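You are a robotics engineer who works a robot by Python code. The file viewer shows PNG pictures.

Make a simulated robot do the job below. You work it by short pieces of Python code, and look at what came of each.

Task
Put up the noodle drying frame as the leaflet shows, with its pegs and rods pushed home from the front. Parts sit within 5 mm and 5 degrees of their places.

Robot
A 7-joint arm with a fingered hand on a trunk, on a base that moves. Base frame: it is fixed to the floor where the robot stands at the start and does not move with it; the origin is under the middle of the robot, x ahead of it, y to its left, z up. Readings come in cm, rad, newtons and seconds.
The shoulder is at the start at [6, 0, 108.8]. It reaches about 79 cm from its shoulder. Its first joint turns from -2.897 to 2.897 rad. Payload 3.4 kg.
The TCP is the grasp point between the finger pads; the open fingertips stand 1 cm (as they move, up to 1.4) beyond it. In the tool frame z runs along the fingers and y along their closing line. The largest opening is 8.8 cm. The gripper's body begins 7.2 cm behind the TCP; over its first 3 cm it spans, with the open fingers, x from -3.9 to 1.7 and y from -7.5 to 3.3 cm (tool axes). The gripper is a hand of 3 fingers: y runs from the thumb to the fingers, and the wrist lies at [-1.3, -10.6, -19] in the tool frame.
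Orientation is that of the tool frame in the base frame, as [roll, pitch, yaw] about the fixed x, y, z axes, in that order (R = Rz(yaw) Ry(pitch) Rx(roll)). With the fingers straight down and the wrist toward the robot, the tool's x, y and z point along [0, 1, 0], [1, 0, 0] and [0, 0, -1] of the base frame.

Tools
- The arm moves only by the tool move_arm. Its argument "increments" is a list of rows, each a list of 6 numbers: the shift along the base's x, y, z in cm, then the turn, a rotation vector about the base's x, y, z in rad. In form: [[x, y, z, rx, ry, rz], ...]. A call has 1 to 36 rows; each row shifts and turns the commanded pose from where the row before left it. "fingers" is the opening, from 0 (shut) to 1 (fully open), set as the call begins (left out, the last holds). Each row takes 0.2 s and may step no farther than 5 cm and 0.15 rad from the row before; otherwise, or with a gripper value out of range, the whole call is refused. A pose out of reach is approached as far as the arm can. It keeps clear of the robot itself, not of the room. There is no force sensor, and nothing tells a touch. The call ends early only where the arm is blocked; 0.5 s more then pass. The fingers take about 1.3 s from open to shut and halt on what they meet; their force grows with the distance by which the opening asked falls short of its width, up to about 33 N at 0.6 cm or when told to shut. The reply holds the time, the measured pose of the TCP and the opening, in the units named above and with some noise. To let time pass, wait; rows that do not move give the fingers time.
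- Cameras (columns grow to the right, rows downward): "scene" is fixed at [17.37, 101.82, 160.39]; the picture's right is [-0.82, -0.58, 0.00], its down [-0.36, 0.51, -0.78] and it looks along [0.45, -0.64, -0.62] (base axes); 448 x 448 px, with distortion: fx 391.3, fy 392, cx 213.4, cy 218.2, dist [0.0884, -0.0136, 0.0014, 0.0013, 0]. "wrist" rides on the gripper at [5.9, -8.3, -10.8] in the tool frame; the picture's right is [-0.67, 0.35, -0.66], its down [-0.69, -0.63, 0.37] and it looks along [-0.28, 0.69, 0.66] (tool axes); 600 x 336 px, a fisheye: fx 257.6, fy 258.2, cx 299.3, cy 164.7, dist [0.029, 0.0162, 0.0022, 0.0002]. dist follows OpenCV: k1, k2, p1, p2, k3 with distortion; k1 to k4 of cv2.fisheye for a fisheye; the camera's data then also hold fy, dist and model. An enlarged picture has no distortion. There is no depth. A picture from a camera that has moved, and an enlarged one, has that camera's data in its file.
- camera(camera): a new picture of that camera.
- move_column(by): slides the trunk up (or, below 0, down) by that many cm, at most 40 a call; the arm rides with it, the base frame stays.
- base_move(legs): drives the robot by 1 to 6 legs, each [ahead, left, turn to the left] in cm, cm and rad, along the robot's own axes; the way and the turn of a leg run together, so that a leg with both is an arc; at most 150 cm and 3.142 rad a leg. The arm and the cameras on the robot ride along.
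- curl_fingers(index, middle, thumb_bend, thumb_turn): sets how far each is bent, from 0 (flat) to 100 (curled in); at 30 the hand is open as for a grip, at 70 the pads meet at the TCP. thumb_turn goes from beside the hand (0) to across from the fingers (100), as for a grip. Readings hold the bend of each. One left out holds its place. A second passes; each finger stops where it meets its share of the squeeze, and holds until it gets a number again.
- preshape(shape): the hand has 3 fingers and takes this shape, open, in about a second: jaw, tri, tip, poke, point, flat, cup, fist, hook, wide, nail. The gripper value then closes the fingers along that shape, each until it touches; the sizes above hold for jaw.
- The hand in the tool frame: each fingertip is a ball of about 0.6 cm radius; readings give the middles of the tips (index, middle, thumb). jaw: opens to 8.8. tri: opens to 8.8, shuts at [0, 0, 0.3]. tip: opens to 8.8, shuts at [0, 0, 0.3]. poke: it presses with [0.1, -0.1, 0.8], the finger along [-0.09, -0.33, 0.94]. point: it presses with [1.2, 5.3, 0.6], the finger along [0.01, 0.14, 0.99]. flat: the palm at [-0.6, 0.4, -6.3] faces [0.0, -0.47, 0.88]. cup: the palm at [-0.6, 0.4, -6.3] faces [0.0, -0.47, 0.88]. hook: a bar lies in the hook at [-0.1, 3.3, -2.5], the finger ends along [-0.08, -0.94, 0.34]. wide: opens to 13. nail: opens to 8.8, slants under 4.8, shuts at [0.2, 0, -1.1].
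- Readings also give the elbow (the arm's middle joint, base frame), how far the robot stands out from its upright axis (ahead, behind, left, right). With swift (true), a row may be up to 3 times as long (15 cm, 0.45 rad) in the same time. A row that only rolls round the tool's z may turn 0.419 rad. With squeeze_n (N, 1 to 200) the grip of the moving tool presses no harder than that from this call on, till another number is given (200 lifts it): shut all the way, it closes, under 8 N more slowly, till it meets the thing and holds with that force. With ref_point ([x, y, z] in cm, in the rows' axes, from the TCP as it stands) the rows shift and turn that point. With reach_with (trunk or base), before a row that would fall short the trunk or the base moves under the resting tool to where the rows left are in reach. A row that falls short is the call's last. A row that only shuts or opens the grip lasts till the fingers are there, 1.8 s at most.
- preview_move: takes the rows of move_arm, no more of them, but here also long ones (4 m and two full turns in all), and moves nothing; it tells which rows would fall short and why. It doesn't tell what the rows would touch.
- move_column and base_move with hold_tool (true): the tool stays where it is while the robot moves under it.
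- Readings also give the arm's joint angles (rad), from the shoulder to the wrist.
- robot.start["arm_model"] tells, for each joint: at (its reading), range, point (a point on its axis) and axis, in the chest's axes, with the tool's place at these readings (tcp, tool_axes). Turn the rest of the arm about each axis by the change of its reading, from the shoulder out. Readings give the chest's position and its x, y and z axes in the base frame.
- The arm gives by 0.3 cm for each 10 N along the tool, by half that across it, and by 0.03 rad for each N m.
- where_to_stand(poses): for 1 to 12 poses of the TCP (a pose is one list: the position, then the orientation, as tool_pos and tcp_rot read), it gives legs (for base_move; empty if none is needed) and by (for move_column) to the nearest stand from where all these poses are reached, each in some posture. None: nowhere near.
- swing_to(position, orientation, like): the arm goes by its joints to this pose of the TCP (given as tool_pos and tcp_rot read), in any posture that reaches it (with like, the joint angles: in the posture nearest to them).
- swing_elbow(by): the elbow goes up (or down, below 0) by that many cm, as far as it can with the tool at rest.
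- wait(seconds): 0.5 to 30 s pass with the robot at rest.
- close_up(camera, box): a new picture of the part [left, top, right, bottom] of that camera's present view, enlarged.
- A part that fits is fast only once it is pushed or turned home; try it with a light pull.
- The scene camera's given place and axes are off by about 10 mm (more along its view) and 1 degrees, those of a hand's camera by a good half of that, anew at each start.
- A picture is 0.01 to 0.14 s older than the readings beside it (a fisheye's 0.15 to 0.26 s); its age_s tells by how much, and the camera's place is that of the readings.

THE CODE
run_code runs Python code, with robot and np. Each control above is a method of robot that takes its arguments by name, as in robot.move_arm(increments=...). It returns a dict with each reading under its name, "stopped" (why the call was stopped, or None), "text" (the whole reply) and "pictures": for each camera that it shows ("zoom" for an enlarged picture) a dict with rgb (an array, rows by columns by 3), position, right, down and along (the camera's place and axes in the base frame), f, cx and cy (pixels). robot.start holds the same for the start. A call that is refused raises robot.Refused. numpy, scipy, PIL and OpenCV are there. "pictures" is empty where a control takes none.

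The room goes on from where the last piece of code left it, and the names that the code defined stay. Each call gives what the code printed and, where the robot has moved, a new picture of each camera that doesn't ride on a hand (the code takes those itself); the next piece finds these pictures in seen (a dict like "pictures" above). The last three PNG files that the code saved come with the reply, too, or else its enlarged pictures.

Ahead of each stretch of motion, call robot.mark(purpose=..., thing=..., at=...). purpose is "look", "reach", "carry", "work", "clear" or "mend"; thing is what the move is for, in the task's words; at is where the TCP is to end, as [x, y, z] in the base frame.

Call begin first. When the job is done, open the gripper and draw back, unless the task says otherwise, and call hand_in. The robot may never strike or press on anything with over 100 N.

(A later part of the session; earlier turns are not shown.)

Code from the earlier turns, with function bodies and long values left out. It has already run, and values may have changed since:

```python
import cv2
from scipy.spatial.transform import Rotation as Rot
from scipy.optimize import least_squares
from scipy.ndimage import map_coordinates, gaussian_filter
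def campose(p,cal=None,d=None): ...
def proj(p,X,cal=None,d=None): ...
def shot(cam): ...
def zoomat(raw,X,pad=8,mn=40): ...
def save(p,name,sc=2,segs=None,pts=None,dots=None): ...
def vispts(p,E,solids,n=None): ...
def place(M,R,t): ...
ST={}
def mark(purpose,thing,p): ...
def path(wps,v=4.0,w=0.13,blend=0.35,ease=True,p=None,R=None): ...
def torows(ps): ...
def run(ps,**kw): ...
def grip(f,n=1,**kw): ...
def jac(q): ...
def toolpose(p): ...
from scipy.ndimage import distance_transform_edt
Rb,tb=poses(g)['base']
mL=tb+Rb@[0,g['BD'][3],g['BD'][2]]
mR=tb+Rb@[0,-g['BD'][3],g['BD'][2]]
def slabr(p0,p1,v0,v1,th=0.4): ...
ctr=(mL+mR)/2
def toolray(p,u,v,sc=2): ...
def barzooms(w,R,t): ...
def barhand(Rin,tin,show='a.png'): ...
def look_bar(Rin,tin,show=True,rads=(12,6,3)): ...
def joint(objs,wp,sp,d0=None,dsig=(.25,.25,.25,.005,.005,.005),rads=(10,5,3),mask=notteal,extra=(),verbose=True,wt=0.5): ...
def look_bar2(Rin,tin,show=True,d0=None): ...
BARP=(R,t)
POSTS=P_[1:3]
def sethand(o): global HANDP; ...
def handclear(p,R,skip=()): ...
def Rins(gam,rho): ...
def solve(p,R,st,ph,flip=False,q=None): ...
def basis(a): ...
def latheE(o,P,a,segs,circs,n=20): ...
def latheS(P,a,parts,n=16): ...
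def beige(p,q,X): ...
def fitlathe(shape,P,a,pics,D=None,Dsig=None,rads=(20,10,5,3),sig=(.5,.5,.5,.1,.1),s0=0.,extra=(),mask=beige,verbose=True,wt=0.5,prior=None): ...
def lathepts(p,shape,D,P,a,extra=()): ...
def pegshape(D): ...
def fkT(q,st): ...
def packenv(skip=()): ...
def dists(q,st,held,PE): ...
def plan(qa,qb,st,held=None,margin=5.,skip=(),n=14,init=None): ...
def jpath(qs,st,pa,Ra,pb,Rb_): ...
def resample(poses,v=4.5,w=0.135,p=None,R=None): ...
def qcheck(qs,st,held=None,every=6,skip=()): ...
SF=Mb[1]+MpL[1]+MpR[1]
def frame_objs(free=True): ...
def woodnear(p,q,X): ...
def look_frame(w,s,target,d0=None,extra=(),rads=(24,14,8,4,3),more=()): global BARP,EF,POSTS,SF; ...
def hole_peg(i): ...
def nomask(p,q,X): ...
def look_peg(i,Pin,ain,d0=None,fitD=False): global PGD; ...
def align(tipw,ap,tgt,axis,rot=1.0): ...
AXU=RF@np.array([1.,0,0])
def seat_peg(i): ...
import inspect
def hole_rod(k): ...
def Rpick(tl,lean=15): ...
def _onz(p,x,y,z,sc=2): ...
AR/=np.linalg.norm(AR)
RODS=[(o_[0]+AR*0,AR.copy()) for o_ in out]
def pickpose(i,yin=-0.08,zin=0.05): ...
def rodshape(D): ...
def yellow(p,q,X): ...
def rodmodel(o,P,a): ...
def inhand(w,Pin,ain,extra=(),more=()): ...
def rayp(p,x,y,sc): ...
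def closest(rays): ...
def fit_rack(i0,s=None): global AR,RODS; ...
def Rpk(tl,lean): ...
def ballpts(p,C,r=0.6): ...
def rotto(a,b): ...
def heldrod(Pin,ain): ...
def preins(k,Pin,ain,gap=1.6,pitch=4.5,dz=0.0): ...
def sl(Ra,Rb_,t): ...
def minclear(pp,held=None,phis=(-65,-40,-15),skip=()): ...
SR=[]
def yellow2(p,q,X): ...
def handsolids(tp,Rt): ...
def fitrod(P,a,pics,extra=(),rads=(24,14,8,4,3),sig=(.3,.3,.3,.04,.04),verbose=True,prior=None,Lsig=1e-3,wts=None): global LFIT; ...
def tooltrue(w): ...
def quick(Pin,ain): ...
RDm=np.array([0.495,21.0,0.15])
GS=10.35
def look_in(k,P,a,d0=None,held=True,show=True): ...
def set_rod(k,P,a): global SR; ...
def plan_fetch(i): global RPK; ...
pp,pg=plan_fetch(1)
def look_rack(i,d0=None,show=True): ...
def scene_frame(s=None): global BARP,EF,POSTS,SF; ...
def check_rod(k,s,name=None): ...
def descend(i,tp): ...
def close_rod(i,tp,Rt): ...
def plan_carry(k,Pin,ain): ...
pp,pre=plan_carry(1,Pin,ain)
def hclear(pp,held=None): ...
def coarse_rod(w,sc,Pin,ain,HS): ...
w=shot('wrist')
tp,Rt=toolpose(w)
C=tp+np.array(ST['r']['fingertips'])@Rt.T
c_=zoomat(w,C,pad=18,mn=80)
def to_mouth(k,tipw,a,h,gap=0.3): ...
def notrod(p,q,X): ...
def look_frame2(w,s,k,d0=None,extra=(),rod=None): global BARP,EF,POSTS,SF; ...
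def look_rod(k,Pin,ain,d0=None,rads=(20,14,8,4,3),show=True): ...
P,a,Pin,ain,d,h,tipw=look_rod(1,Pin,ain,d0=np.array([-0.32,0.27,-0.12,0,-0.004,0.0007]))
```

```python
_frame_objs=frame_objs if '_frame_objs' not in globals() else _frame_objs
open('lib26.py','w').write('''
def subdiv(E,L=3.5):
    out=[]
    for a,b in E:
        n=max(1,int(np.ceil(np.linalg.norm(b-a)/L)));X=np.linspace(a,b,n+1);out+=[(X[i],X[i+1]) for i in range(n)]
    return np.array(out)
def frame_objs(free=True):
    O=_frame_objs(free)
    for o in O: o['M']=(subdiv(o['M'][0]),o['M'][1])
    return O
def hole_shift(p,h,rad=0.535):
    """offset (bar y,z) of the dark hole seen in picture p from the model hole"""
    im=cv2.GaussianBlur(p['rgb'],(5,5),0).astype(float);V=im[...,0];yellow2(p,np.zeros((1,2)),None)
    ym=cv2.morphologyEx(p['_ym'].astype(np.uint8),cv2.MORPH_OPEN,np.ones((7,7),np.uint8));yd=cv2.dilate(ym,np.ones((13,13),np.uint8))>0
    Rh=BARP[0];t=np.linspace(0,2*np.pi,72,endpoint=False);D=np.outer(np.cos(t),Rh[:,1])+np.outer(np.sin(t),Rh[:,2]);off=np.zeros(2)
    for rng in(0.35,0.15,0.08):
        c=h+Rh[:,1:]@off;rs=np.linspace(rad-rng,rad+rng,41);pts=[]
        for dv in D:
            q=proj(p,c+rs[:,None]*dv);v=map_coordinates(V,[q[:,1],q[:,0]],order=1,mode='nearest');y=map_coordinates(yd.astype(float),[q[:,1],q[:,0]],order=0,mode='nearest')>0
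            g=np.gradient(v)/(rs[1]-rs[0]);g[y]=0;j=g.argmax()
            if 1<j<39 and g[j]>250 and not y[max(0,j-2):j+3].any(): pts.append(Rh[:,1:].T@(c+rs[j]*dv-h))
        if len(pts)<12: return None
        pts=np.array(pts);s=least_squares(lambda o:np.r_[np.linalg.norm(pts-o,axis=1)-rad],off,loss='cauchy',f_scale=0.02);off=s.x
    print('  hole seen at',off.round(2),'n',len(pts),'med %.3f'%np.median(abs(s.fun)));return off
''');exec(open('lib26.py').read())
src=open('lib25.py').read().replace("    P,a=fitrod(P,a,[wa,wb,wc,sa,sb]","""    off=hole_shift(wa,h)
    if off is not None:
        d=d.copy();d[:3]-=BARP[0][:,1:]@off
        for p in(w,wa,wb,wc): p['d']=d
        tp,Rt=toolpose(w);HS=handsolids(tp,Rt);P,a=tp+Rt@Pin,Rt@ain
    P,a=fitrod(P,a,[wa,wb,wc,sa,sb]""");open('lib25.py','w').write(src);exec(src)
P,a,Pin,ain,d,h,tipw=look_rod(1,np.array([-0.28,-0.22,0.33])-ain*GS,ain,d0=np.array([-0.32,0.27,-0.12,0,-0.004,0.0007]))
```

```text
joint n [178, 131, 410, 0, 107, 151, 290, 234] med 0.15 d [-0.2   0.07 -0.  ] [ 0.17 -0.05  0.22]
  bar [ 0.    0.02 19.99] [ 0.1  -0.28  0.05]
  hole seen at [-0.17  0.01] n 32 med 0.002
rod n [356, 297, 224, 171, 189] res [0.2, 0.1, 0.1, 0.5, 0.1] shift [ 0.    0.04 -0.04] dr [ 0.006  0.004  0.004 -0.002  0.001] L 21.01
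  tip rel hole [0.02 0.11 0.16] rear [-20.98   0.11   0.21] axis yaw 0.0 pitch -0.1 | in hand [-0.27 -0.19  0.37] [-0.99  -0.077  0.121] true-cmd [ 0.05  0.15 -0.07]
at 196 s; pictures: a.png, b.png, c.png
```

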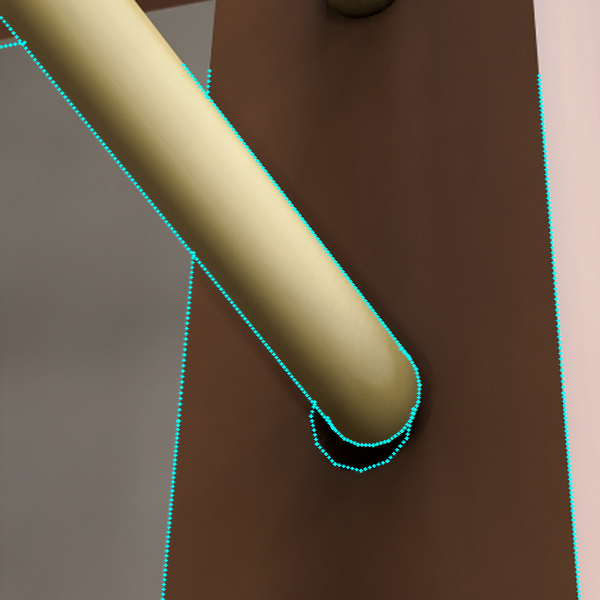

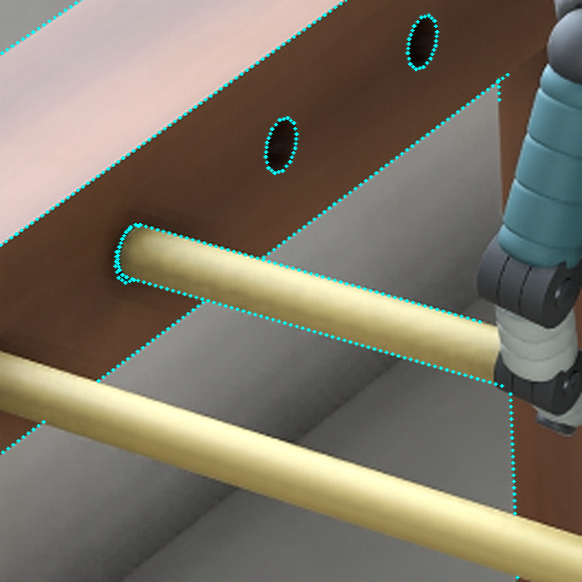

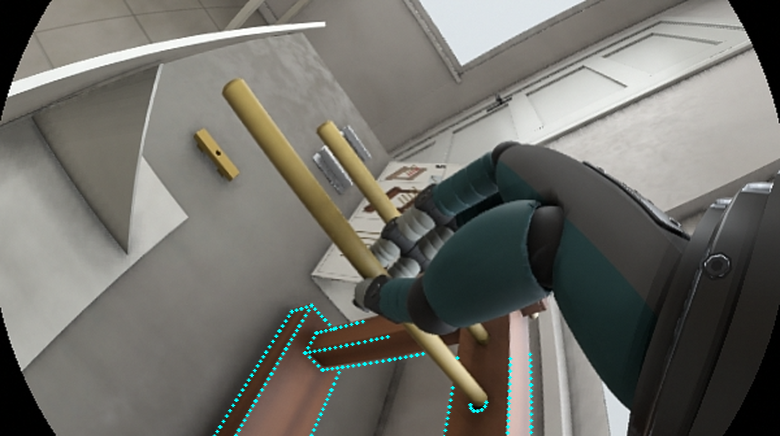

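```python
src=open('lib18.py').read().replace("d,wp,sp=look_frame(w,s,hole_rod(k),d0,extra=SR+latheS(P,a,rodshape(RDm)[2]))","d,wp,sp=look_frame2(w,s,k,d0,extra=SR+latheS(P,a,rodshape([0.56,21,0.1])[2]))");open('lib18.py','w').write(src);exec(src)
Rh=BARP[0];pa=ST['cp']+Rh@[0,-0.13,-0.17];R1=ST['cR'];xa=Rh[:,0]
run([(pa+xa*t,R1) for t in(-0.03,0.1,0.5,1.0,1.0,1.0)])
P,a,Pin,ain,d,h=look_in(1,h+Rh@[-20.0,0,0],AXU,d0=d)
```

```text
t=197.6 stop=None tcp=[ 79.75  12.73 104.17] w=0.42 q=[-0.28  0.93  1.09  1.31 -0.61  0.54 -0.44] elbow=[ 70. -31. 125.] base=[ 43.992 -39.649  -0.001] chestz=111.0 err=[ 0.44  0.07 -0.19] rot=[0.17 0.07 0.13]
joint n [180, 133, 410, 0, 100, 153, 289, 170] med 0.17 d [-0.13 -0.03 -0.07] [ 0.22 -0.23  0.34]
  bar [ 0.    0.01 19.99] [ 0.09 -0.33  0.05]
rod n [131, 185, 229, 307, 192] res [0.7, 0.3, 0.8, 1.0, 0.7] shift [ 0.04 -0.01 -0.08] dr [0.003 0.004 0.056 0.004 0.003] L 21.00
  rear rel hole [-19.96  -0.01  -0.12] axis yaw 0.0 pitch 0.3 | in hand [-0.14 -0.15  0.34] [-0.99  -0.079  0.113] true-cmd [ 0.21  0.13 -0.18]
at 198 s; pictures: scene, b.png, c.png
```

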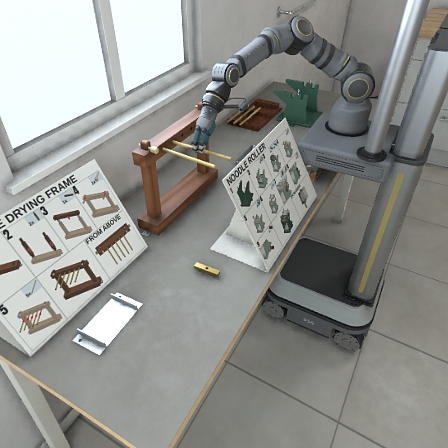

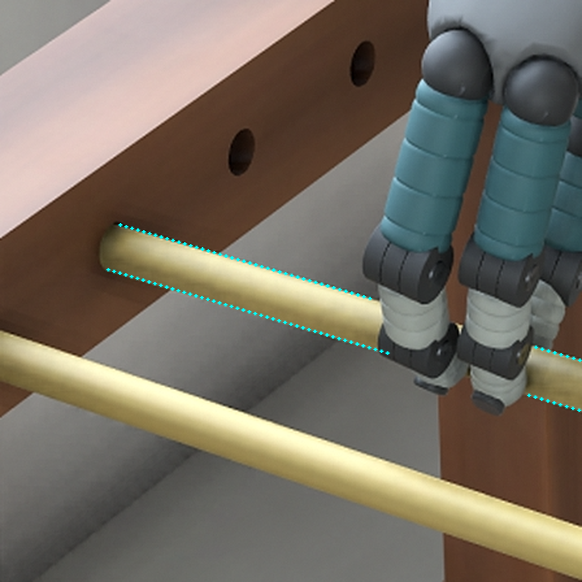

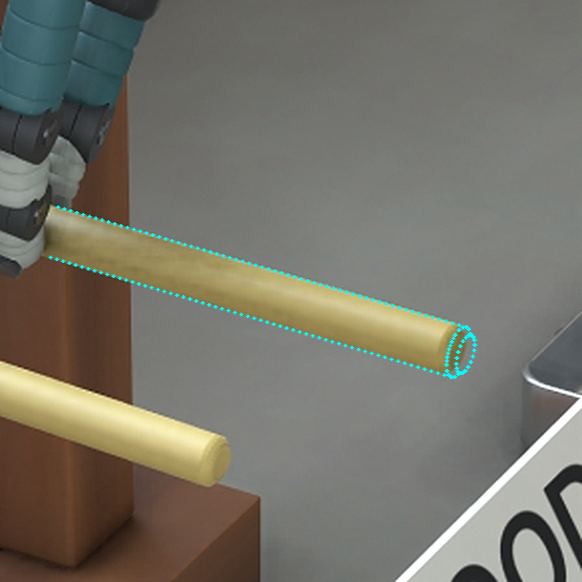

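```python
Rh=BARP[0];pa=ST['cp']+Rh@[0,0,0.05];R1=ST['cR'];xa=Rh[:,0]
run([(pa+xa*t,R1) for t in(0.6,1.4,2.1,2.6,2.9,3.1,3.1,3.1)])
print(ST['r']['fingertips'])
P,a,Pin,ain,d,h=look_in(1,h+Rh@[-17.15,0,-0.05],AXU,d0=d)
```

```text
t=199.3 stop=None tcp=[ 82.64  12.7  104.47] w=0.50 q=[-0.3   1.    1.1   1.18 -0.6   0.62 -0.54] elbow=[ 71. -30. 124.] base=[ 43.992 -39.649  -0.001] chestz=111.0 err=[0.23 0.09 0.04] rot=[0.16 0.24 0.19]
[[0.57, 0.76, 0.38], [-0.82, 0.68, 0.4], [-0.05, -0.95, 0.25]]
joint n [1, 16, 419, 0, 113, 127, 294, 99] med 0.28 d [-0.1   0.09 -0.12] [ 0.23 -0.13  0.33]
  bar [ 0.54 -0.01 20.01] [0.04 0.57 0.  ]
rod n [106, 187, 149, 309, 213] res [1.1, 0.3, 0.2, 0.1, 0.1] shift [ 0.19 -0.    0.06] dr [0.003 0.005 0.002 0.002 0.003] L 21.00
  rear rel hole [-17.52  -0.01  -0.22] axis yaw 0.0 pitch 0.7 | in hand [-0.17 -0.22  0.3 ] [-0.989 -0.083  0.119] true-cmd [ 0.09  0.21 -0.13]
at 199 s; pictures: scene, b.png, c.png
```

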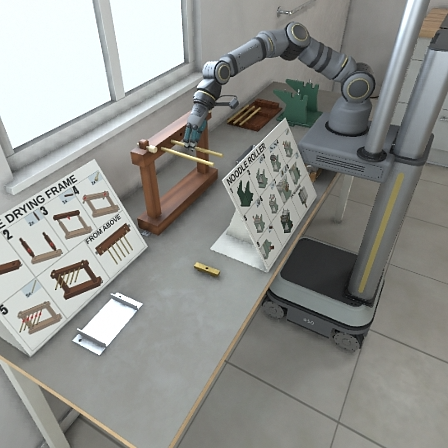

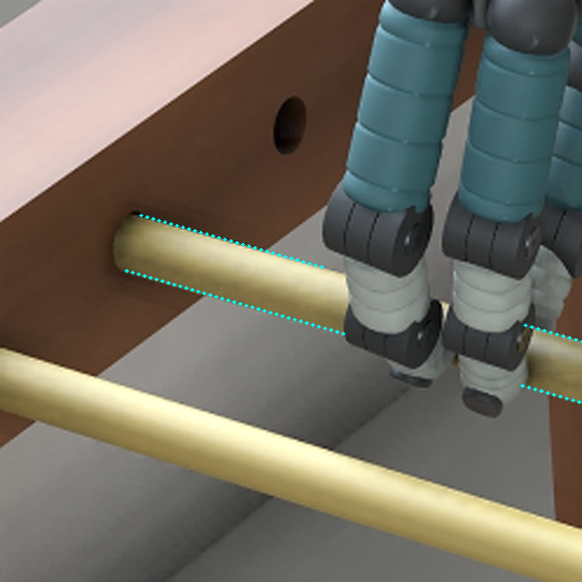

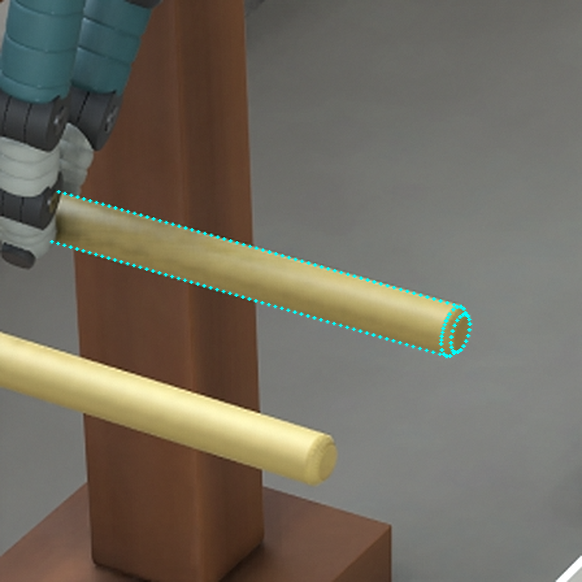

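```python
def release_fetch(k,i,P,a):
    global pp,pg
    xa=BARP[0][:,0];mark('clear','rod',ST['cp']+[-1.2,0,4.2])
    run([(ST['cp']-xa*0.35,ST['cR'])]);grip(0.22)
    set_rod(k,P-xa*0.5,a);sethand(2.0)
    b=fit_rack(i);print([r_[0].round(2) for r_ in RODS[i:]],AR)
    pp,pg=plan_fetch(i);t=robot.preview_move(increments=torows(pp))['text'];print(len(pp),t);hclear(pp);return t.startswith('every row')
ok=release_fetch(1,2,P,a)
if ok:
    mark('reach','rod',pg);run(pp)
    tp,Rt,w=look_rack(2)
    s=scene_frame();check_rod(0,s);check_rod(1,s,'c.png')
```

```text
t=200.8 stop=None tcp=[ 82.31  12.77 104.33] w=0.43 q=[-0.28  1.01  1.12  1.2  -0.64  0.61 -0.51] elbow=[ 71. -31. 124.] base=[ 44.002 -39.65   -0.001] chestz=111.2 err=[ 0.25  0.16 -0.1 ] rot=[0.22 0.19 0.08]
t=202.5 stop=None tcp=[ 82.28  12.74 104.35] w=2.12 q=[-0.28  1.01  1.12  1.21 -0.64  0.61 -0.51] elbow=[ 71. -31. 124.] base=[ 43.992 -39.649  -0.001] chestz=111.2 err=[ 0.22  0.13 -0.08] rot=[0.23 0.07 0.02]
fit n [414] med 0.14 shift [-0.12  0.01 -0.  ] rot [ 0.  -0.   0.1] sd [0.02 0.07 0.  ]
[array([ 97.57, -51.  ,  80.5 ]), array([100.74, -51.04,  80.5 ]), array([103.95, -51.13,  80.5 ])] [-0.021 -1.    -0.   ]
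23 every row is in reach
fingertips at the last pose, as now bent (base frame): [[104.1, -50.8, 83.7], [104.2, -52.2, 83.9], [100.9, -51.4, 83.3]]
rod1:1.5 rod1:3.6 rod1:6.6 topbar:7.7 pegR:6.2 pegR:5.3 pegR:5.7 topbar:7.8 topbar:10.1 topbar:12.7 topbar:15.7 sill:18.4 sill:16.7 sill:15.0 sill:13.7 sill:13.3 tray:12.1 tray:9.6 tray:6.9 tray:3.0 tray:1.6 tray:1.6 tray:1.6
t=208.0 stop=None tcp=[ 97.14 -60.99  83.95] w=2.15 q=[ 1.02  0.92  0.54  1.81 -0.47 -0.2  -0.33] elbow=[ 63. -58. 125.] base=[ 43.992 -39.649  -0.001] chestz=111.2 err=[0.29 0.1  0.02] rot=[-0.13 -0.03  0.16]
locate n [248, 215, 176] med 0.35 [-0.13  0.12 -0.05] [-0.23  0.   -0.04]
  grip point in tool [-0.06 -0.35  3.45] axis [-0.997 -0.001  0.074] true-cmd [0.26 0.06 0.02]
  bar [-0.02  0.01 19.99] [0.03 0.12 0.05]
  rod 0 rear rel hole [-17.37   0.01  -0.85] pitch 2.8
  rod 1 rear rel hole [-17.45   0.01  -0.65] pitch 2.1
at 208 s; pictures: scene, a.png, c.png
```

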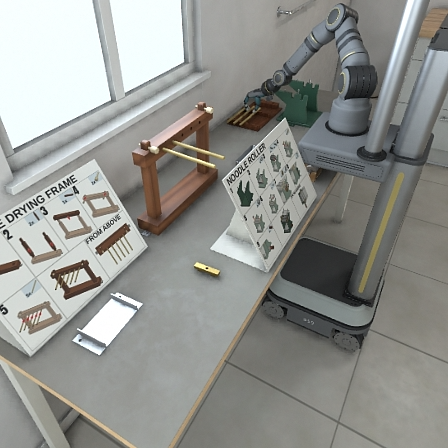

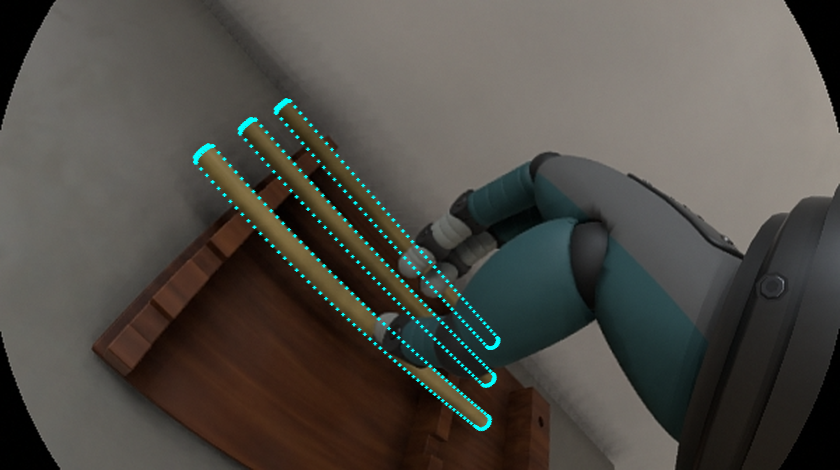

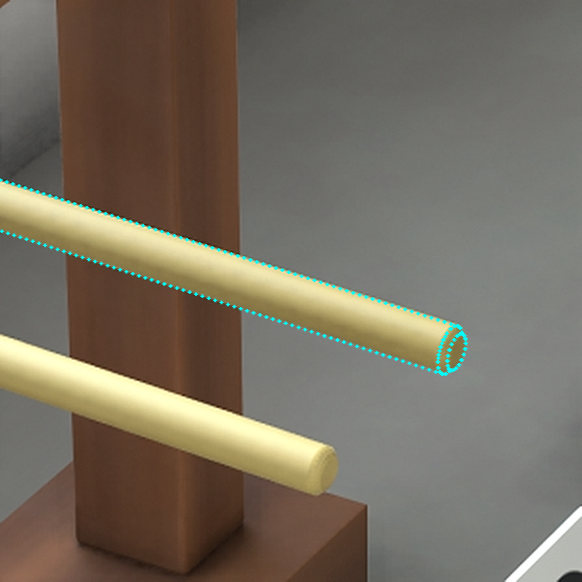

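```python
tp,Rt,w=descend(2,tp);print(ST['r']['fingertips'])
```

```text
t=209.2 stop=None tcp=[ 97.38 -61.47  80.75] w=2.15 q=[ 0.99  1.03  0.5   1.74 -0.48 -0.24 -0.35] elbow=[ 65. -59. 122.] base=[ 43.992 -39.649  -0.001] chestz=111.2 err=[ 0.23 -0.07 -0.01] rot=[-0.13  0.08  0.15]
locate n [177, 206, 86] med 0.33 [-0.08  0.16  0.19] [-0.08 -0.06  0.  ]
  grip point in tool [-0.05 -0.09  0.17] axis [-0.997 -0.002  0.072] true-cmd [ 0.26  0.1  -0.08]
[[0.47, 1.39, 0.27], [-0.88, 1.64, 0.29], [-0.03, -1.76, 0.21]]
at 209 s; pictures: scene, a.png
```

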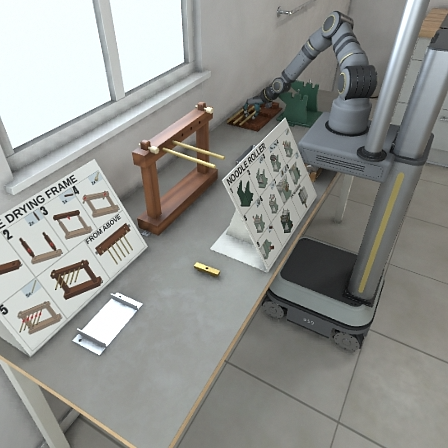

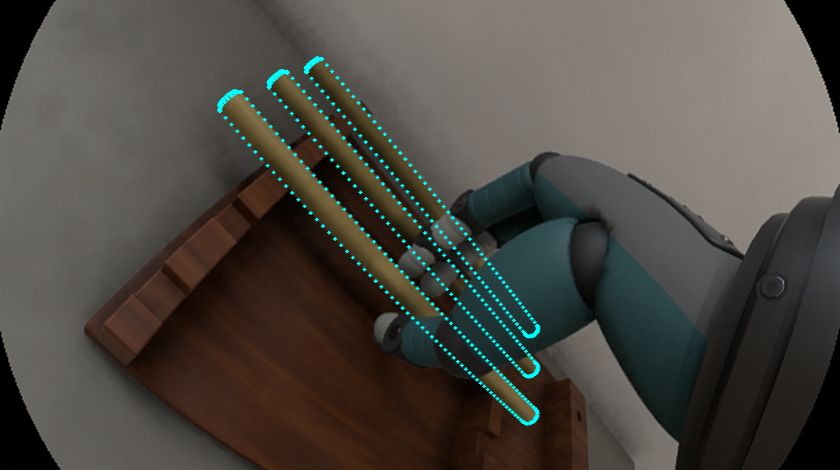

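```python
src=open('lib21.py').read().replace("pc=pickpose(i,yin=-0.1,zin=0.27)-off","pc=pickpose(i,yin=-0.13,zin=0.40)-off");open('lib21.py','w').write(src);exec(src)
Pin,ain=close_rod(2,tp,Rt)
sethand(1.0);pp,pre=plan_carry(2,Pin,ain);print(len(pp))
print(robot.preview_move(increments=torows(pp))['text'])
hclear(pp,heldrod(Pin,ain))
```

```text
t=210.0 stop=None tcp=[ 97.38 -61.29  80.72] w=2.15 q=[ 0.99  1.02  0.5   1.74 -0.48 -0.24 -0.35] elbow=[ 64. -59. 122.] base=[ 43.992 -39.649  -0.001] chestz=111.2 err=[ 0.25  0.1  -0.18] rot=[-0.13 -0.03  0.16]
t=211.1 stop=None tcp=[ 97.4 -61.3  80.7] w=0.55 q=[ 0.99  1.02  0.5   1.74 -0.48 -0.24 -0.35] elbow=[ 64. -59. 122.] base=[ 44.002 -39.65   -0.001] chestz=111.2 err=[ 0.27  0.08 -0.2 ] rot=[-0.13  0.08  0.15]
[[0.51, 0.64, 0.4], [-0.97, 0.77, 0.33], [0.0, -1.1, 0.21]] [68.0, 68.0, 66.0, 100.0]
rod n [296, 283, 201] res [0.1, 0.1, 0.1] shift [-0.05  0.06 -0.05] dr [0.003 0.008 0.009] L 21.00
  in hand [ 0.01 -0.26  0.31] [-0.998 -0.009  0.063]
23
every row is in reach
fingertips at the last pose, as now bent (base frame): [[76.0, 16.2, 104.8], [77.4, 16.4, 104.9], [76.6, 14.4, 104.7]]
tray:1.0 tray:3.8 tray:6.6 g1h:9.2 g1h:11.4 hopper:13.8 wall:15.7 sill:16.3 rleaf:15.1 rleaf:11.9 rleaf:9.1 rleaf:6.8 rleaf:5.3 rleaf:5.5 rleaf:6.0 pegR:3.1 pegR:2.0 topbar:3.7 topbar:2.9 topbar:1.5 rleaf:0.9 rleaf:0.9 rleaf:0.9
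at 211 s; pictures: scene, a.png, b.png
```

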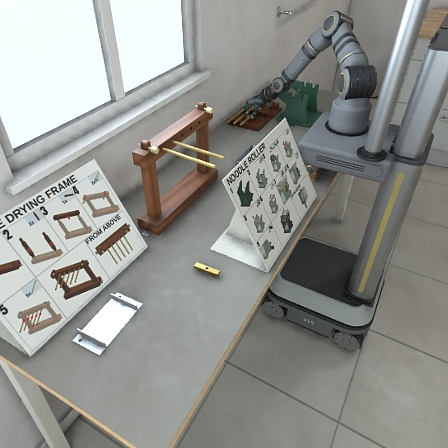

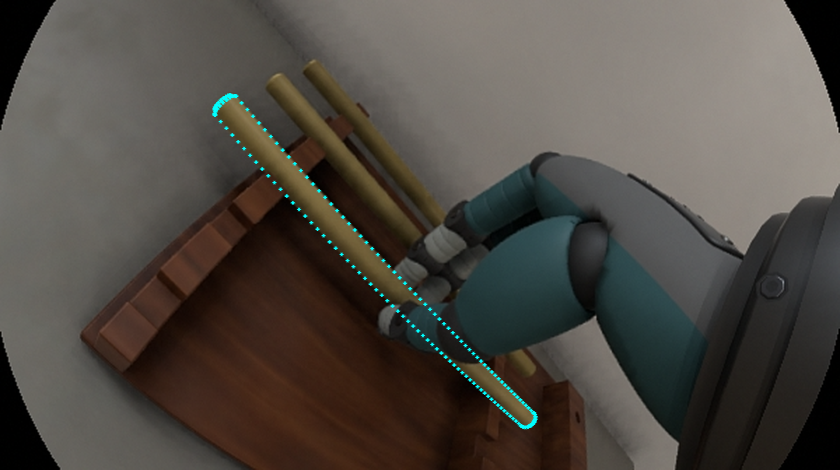

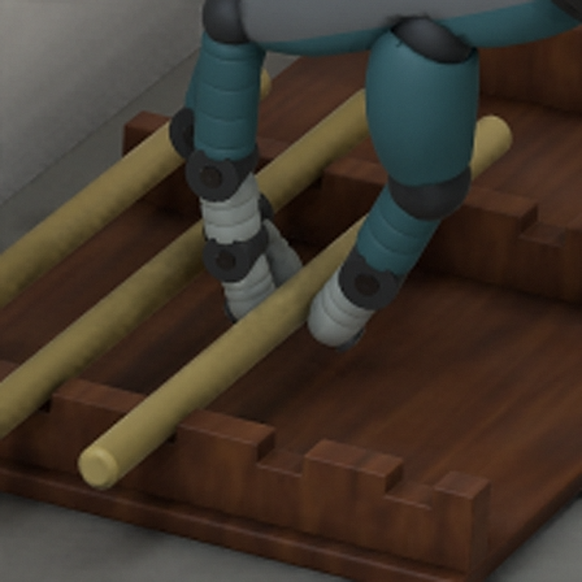

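```python
mark('carry','rod',pre)
run(pp);print(ST['r']['fingertips'])
P,a,Pin,ain,d,h,tipw=look_rod(2,Pin,ain,d0=np.array([-0.3,0.2,-0.1,0,-0.003,0]))
```

```text
t=216.9 stop=None tcp=[ 77.7    8.1  104.77] w=0.57 q=[-0.08  0.82  1.16  1.54 -0.45  0.51 -0.43] elbow=[ 70. -35. 128.] base=[ 43.992 -39.649  -0.001] chestz=111.1 err=[ 0.37  0.14 -0.43] rot=[-0.16 -0.1   0.07]
[[0.47, 0.56, 0.31], [-0.88, 0.69, 0.24], [0.0, -1.1, 0.21]]
joint n [233, 177, 274, 0, 7, 196, 290, 251] med 0.10 d [-0.24  0.27 -0.18] [ 0.15 -0.08  0.02]
  bar [ 0.01 -0.02 19.98] [ 0.03 -0.19  0.03]
  hole seen at [ 0. -0.] n 72 med 0.008
rod n [303, 299, 214, 148, 190] res [0.1, 0.1, 0.1, 0.3, 0.2] shift [ 0.03 -0.12  0.24] dr [ 0.002  0.001 -0.    -0.001  0.003] L 20.98
  tip rel hole [-0.97  0.47 -0.06] rear [-21.9    0.01   1.34] axis yaw 1.3 pitch -3.8 | in hand [-0.03 -0.33  0.05] [-0.997  0.011  0.071] true-cmd [ 0.34  0.32 -0.53]
at 217 s; pictures: scene, a.png, b.png, c.png
```

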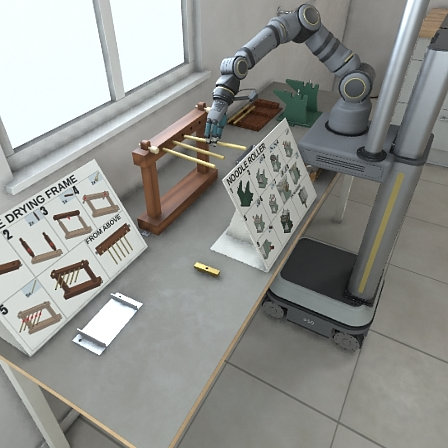

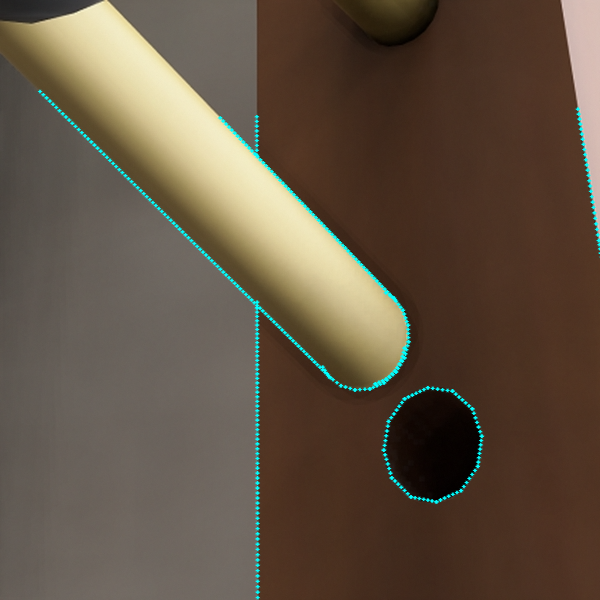

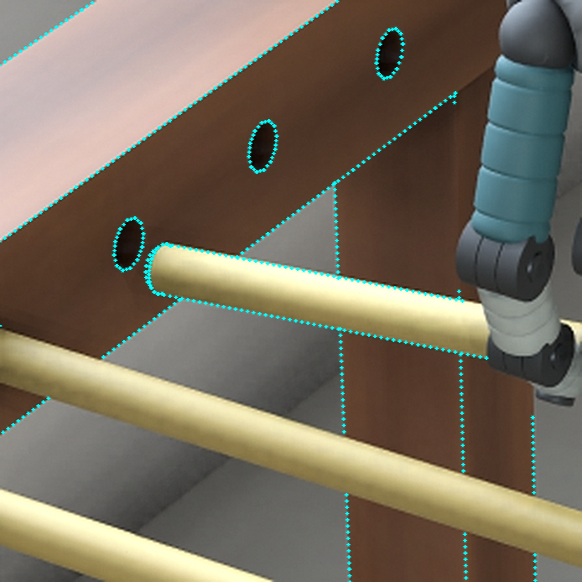

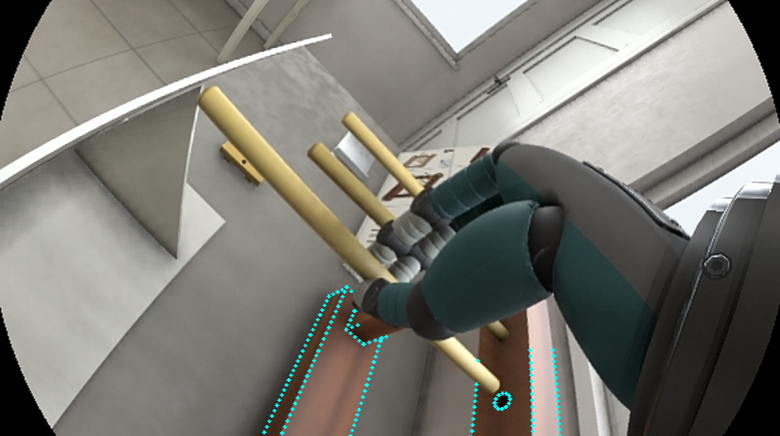

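```python
mark('work','rod',hole_rod(2)-AXU*7)
to_mouth(2,tipw,a,h,gap=0.35)
P,a,Pin,ain,d,h,tipw=look_rod(2,Pin,ain,d0=d)
```

```text
t=217.9 stop=None tcp=[ 78.31   7.79 104.31] w=0.57 q=[-0.09  0.77  1.12  1.59 -0.48  0.44 -0.4 ] elbow=[ 69. -35. 129.] base=[ 43.992 -39.649  -0.001] chestz=111.1 err=[ 0.43  0.06 -0.21] rot=[-0.09  0.22  0.3 ]
joint n [211, 157, 287, 0, 0, 193, 290, 251] med 0.13 d [-0.27  0.12 -0.04] [0.2  0.05 0.04]
  bar [ 0.02 -0.02 19.97] [ 0.04 -0.14  0.04]
  hole seen at [ 0.02 -0.  ] n 44 med 0.006
rod n [318, 301, 196, 152, 195] res [0.1, 0.1, 0.1, 0.1, 0.2] shift [-0.02  0.03 -0.02] dr [ 0.004  0.003  0.004  0.007 -0.002] L 21.00
  tip rel hole [-0.57  0.01  0.12] rear [-21.57   0.     0.25] axis yaw 0.0 pitch -0.4 | in hand [-0.   -0.31  0.08] [-0.998  0.009  0.069] true-cmd [ 0.17  0.29 -0.29]
at 218 s; pictures: scene, a.png, b.png, c.png
```

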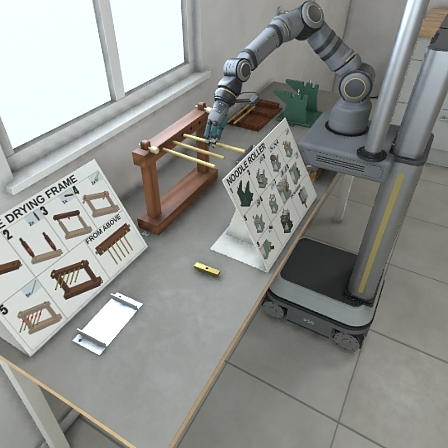

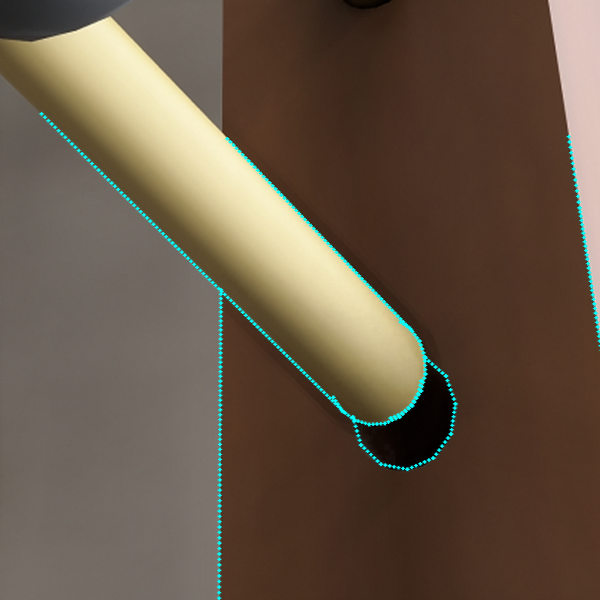

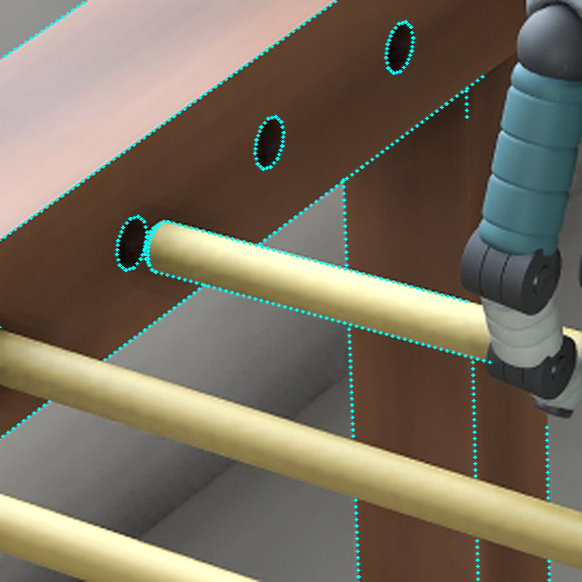

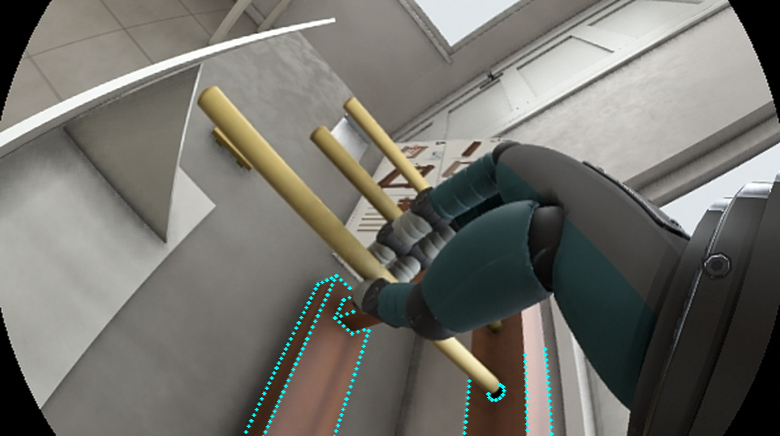

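```python
def enter(k,tipw,h,d):
    Rh=BARP[0];e=Rh.T@(tipw-h);pa=ST['cp']-Rh@[0,e[1],e[2]];R1=ST['cR'];xa=Rh[:,0];g=max(-e[0],0)
    run([(pa+xa*t,R1) for t in(g*0.4,g,g+0.4,g+0.9,g+0.9,g+0.9)])
    return look_in(k,h+Rh@[-20.05,0,0],AXU,d0=d)
def push_home(k,P,a,h,d):
    Rh=BARP[0];rr=Rh.T@(P-h);pa=ST['cp']-Rh@[0,rr[1],rr[2]]*0.45;R1=ST['cR'];xa=Rh[:,0];T_=-17.55-rr[0]+0.7
    run([(pa+xa*T_*t,R1) for t in(0.19,0.45,0.68,0.84,0.94,1,1,1)]);print(ST['r']['fingertips'])
    return look_in(k,h+Rh@[-17.05,0,-0.05],AXU,d0=d)
P,a,Pin,ain,d,h=enter(2,tipw,h,d)
```

```text
t=219.2 stop=None tcp=[ 79.66   7.71 104.22] w=0.57 q=[-0.09  0.81  1.12  1.54 -0.48  0.47 -0.44] elbow=[ 69. -35. 128.] base=[ 43.992 -39.649  -0.001] chestz=111.1 err=[ 0.31  0.02 -0.19] rot=[0.03 0.21 0.31]
joint n [168, 147, 319, 0, 0, 182, 288, 222] med 0.11 d [-0.36 -0.   -0.18] [ 0.23 -0.17  0.08]
  bar [ 0.02 -0.02 19.97] [ 0.04 -0.16  0.03]
rod n [127, 193, 226, 298, 220] res [1.3, 0.5, 0.3, 0.1, 0.1] shift [-0.1  -0.08  0.13] dr [ 0.003 -0.003  0.006  0.002  0.002] L 21.00
  rear rel hole [-20.15  -0.17   0.27] axis yaw 0.4 pitch -0.8 | in hand [-0.05 -0.32  0.07] [-0.997  0.013  0.079] true-cmd [ 0.08  0.23 -0.25]
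at 219 s; pictures: scene, b.png, c.png
```

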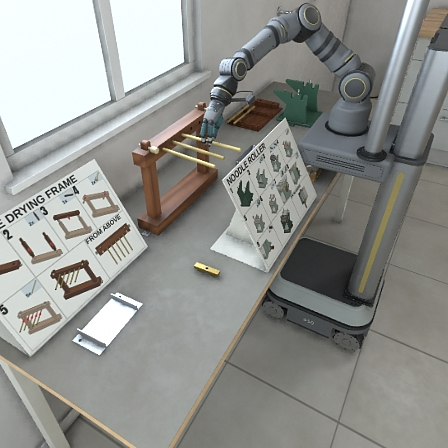

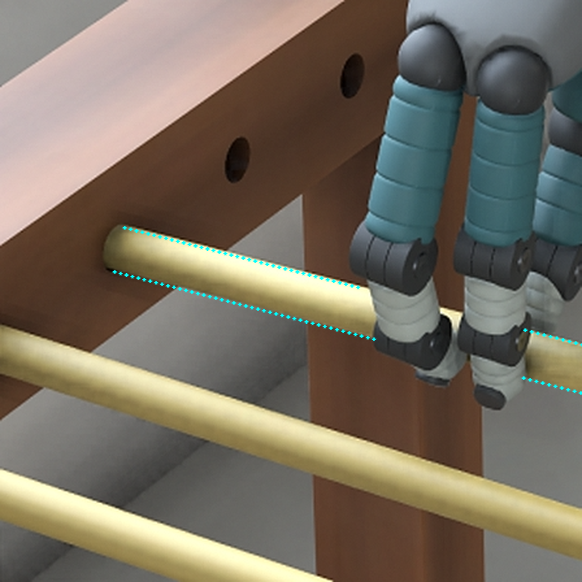

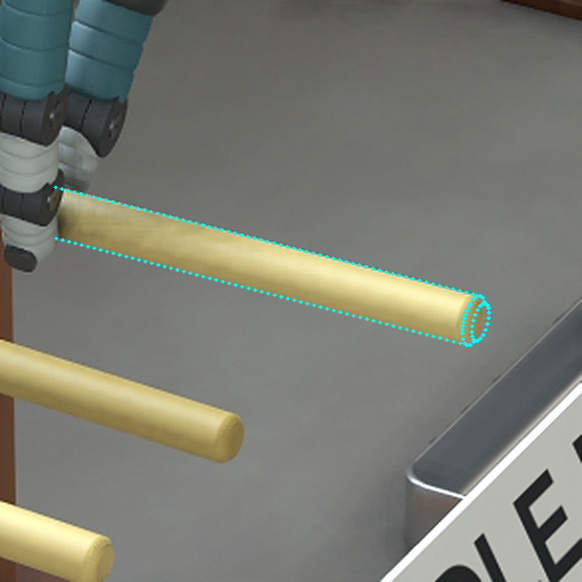

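```python
P,a,Pin,ain,d,h=push_home(2,P,a,h,d)
```

```text
t=220.9 stop=None tcp=[ 83.05   7.72 104.11] w=0.55 q=[-0.1   0.9   1.12  1.41 -0.49  0.55 -0.52] elbow=[ 71. -35. 126.] base=[ 43.992 -39.649  -0.001] chestz=111.1 err=[ 0.41  0.   -0.18] rot=[-0.09  0.22  0.3 ]
[[0.54, 0.43, 0.35], [-0.88, 0.69, 0.24], [0.09, -0.89, 0.22]]
joint n [104, 165, 339, 0, 3, 117, 296, 90] med 0.16 d [-0.45  0.1  -0.07] [ 0.14 -0.21  0.25]
  bar [ 0.51 -0.03 19.99] [0.08 1.18 0.08]
rod n [99, 192, 72, 294, 200] res [2.5, 0.6, 0.2, 0.3, 0.2] shift [ 0.23 -0.32  0.37] dr [ 0.003  0.001  0.018 -0.022 -0.028] L 21.00
  rear rel hole [-17.34  -0.75   0.37] axis yaw 2.5 pitch -1.2 | in hand [-0.2  -0.56 -0.26] [-0.992  0.041  0.116] true-cmd [-0.01  0.21 -0.16]
at 221 s; pictures: scene, b.png, c.png
```

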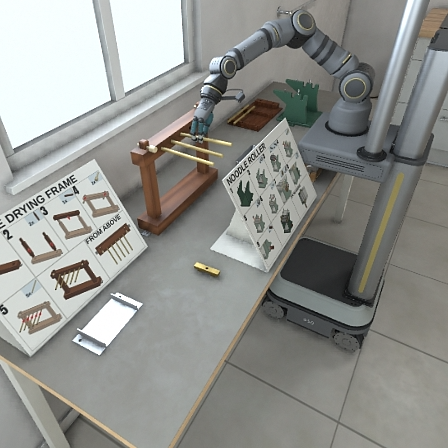

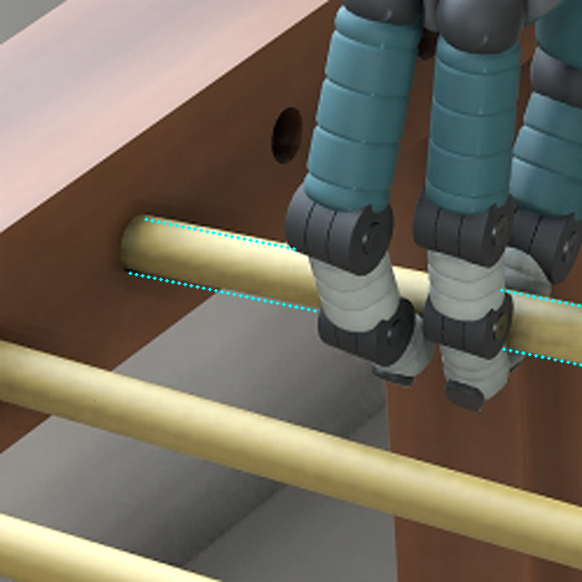

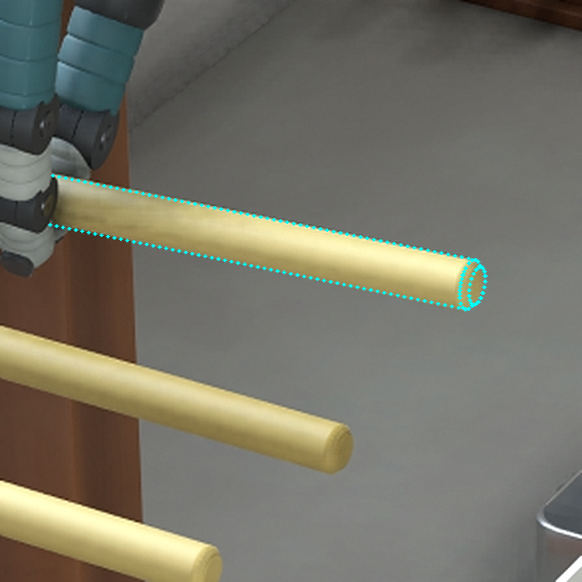

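```python
def release_fetch(k,i,P,a):
    global pp,pg
    xa=BARP[0][:,0];mark('clear','rod',ST['cp']+[-1.2,0,4.2])
    run([(ST['cp']-xa*0.35,ST['cR'])]*3,fingers=0.22)
    set_rod(k,hole_rod(k)-xa*18.05+[0,0,-0.4],xa);sethand(2.0)
    if i is None: return False
    b=fit_rack(i);print([r_[0].round(2) for r_ in RODS[i:]],AR)
    pp,pg=plan_fetch(i);t=robot.preview_move(increments=torows(pp))['text'];print(len(pp),t);hclear(pp);return t.startswith('every row') and ST['r']['grip_width']>1.7
ok=release_fetch(2,3,P,a)
s=shot('scene');b=zoomat(s,[hole_rod(2),hole_rod(2)-AXU*18],mn=40);save(b,'b.png',1.6);print(ok)
```

```text
t=222.1 stop=None tcp=[ 82.57   7.78 104.25] w=2.02 q=[-0.1   0.89  1.12  1.43 -0.48  0.54 -0.51] elbow=[ 70. -35. 127.] base=[ 44.002 -39.65   -0.001] chestz=111.1 err=[ 0.27  0.06 -0.05] rot=[-0.09  0.22  0.3 ]
fit n [298] med 0.10 shift [-0.13  0.02 -0.  ] rot [ 0.   -0.    0.06] sd [0.03 0.08 0.  ]
[array([100.61, -51.02,  80.5 ]), array([103.81, -51.1 ,  80.5 ])] [-0.02 -1.   -0.  ]
22 every row is in reach
fingertips at the last pose, as now bent (base frame): [[107.2, -50.4, 83.7], [107.2, -51.9, 83.8], [103.9, -51.3, 83.3]]
rod2:1.4 rod2:3.5 rod2:6.5 pegR:5.9 pegR:5.1 pegR:5.8 topbar:7.9 topbar:10.2 topbar:12.8 topbar:16.0 sill:16.8 sill:14.8 sill:13.0 sill:11.6 sill:11.1 wall:9.9 wall:8.2 wall:6.8 tray:3.0 tray:1.6 tray:1.6 tray:1.6
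True
at 222 s; pictures: scene, b.png
```

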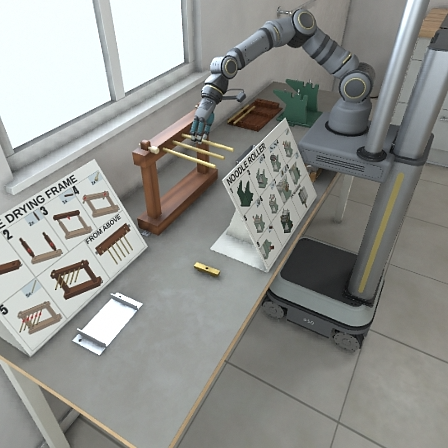

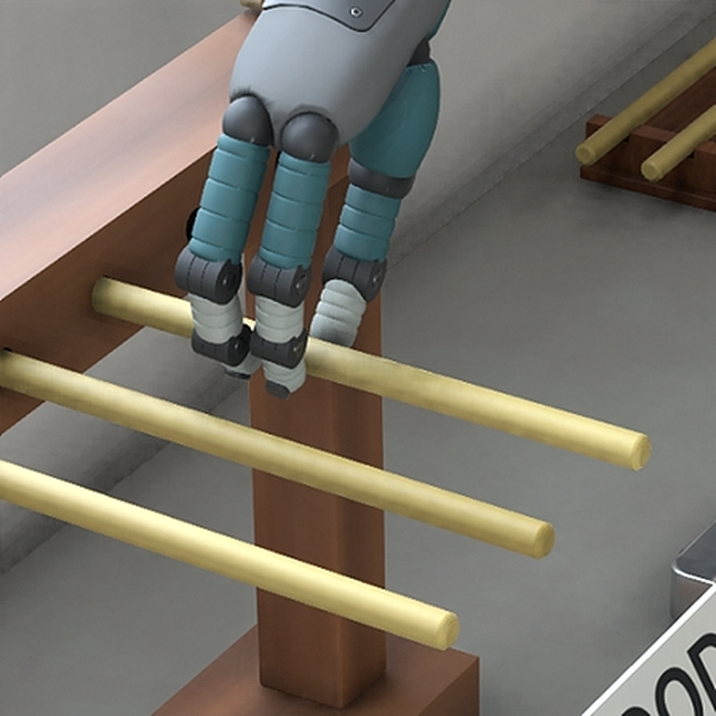

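```python
mark('reach','rod',pg);run(pp)
tp,Rt,w=look_rack(3)
s=scene_frame();check_rod(0,s);check_rod(1,s);check_rod(2,s)
b=zoomat(s,[hole_rod(0),hole_rod(0)-AXU*18,hole_rod(4),hole_rod(2)-AXU*18],mn=40);save(b,'b.png',1.8)
```

```text
t=227.6 stop=None tcp=[100.51 -60.92  83.92] w=1.86 q=[ 0.95  0.98  0.53  1.68 -0.39 -0.14 -0.39] elbow=[ 65. -57. 123.] base=[ 43.992 -39.649  -0.001] chestz=111.2 err=[ 0.62  0.19 -0.01] rot=[ 0.04 -0.21  0.17]
locate n [239, 188, 197] med 0.31 [-0.16 -0.05 -0.02] [-0.09 -0.1   0.05]
  grip point in tool [-0.1  -0.58  3.45] axis [-0.997  0.001  0.073] true-cmd [0.46 0.1  0.05]
  bar [-0.06 -0.01 19.97] [0.04 0.36 0.08]
  rod 0 rear rel hole [-17.38   0.02  -0.93] pitch 3.0
  rod 1 rear rel hole [-17.43   0.01  -0.78] pitch 2.5
  rod 2 rear rel hole [-17.69   0.    -0.47] pitch 1.5
at 228 s; pictures: scene, a.png, b.png
```

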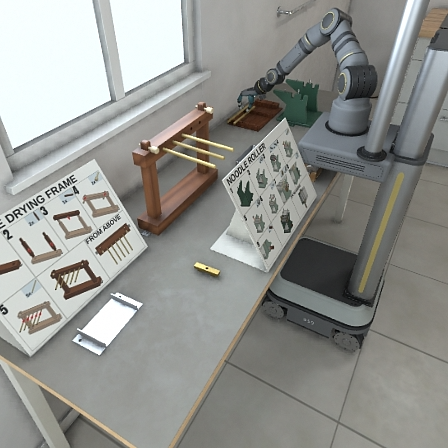

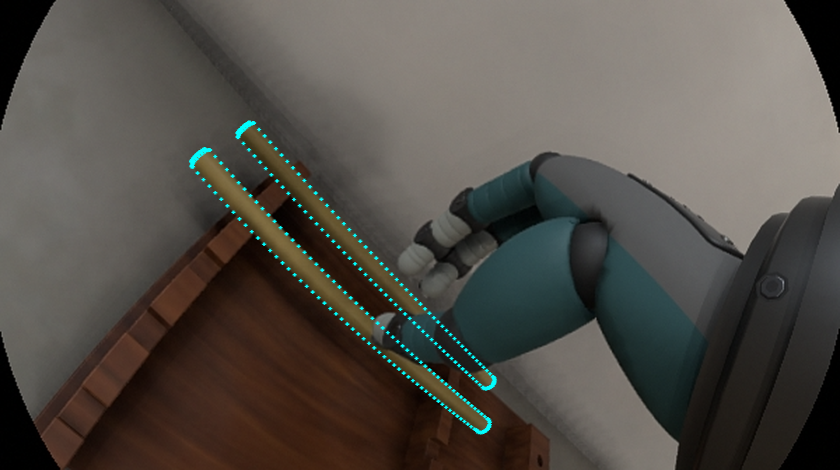

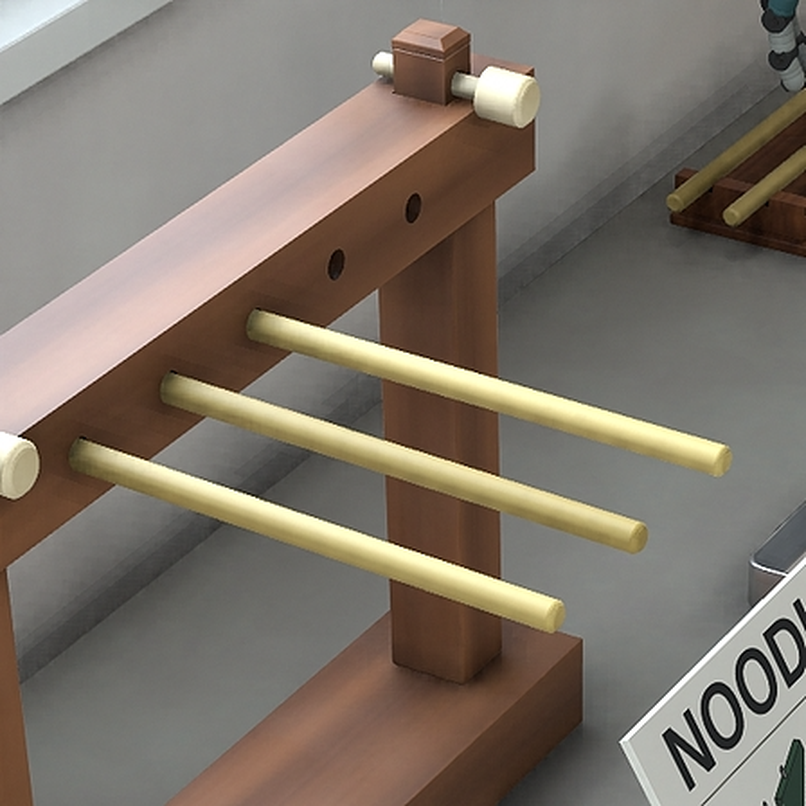

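```python
tp,Rt,w=descend(3,tp);print(ST['r']['fingertips'])
```

```text
t=229.2 stop=None tcp=[100.43 -61.36  80.84] w=1.86 q=[ 0.94  1.08  0.52  1.62 -0.41 -0.18 -0.4 ] elbow=[ 66. -58. 121.] base=[ 43.992 -39.649  -0.001] chestz=111.2 err=[ 0.44  0.09 -0.02] rot=[ 0.04 -0.21  0.17]
locate n [117, 156, 81] med 0.24 [-0.16  0.21  0.06] [-0.07 -0.21 -0.01]
  grip point in tool [-0.14 -0.04  0.31] axis [-0.997  0.001  0.072] true-cmd [ 0.39  0.24 -0.06]
[[0.62, 1.56, 0.32], [-0.92, 1.54, 0.29], [0.1, -1.66, 0.27]]
at 229 s; pictures: scene, a.png
```

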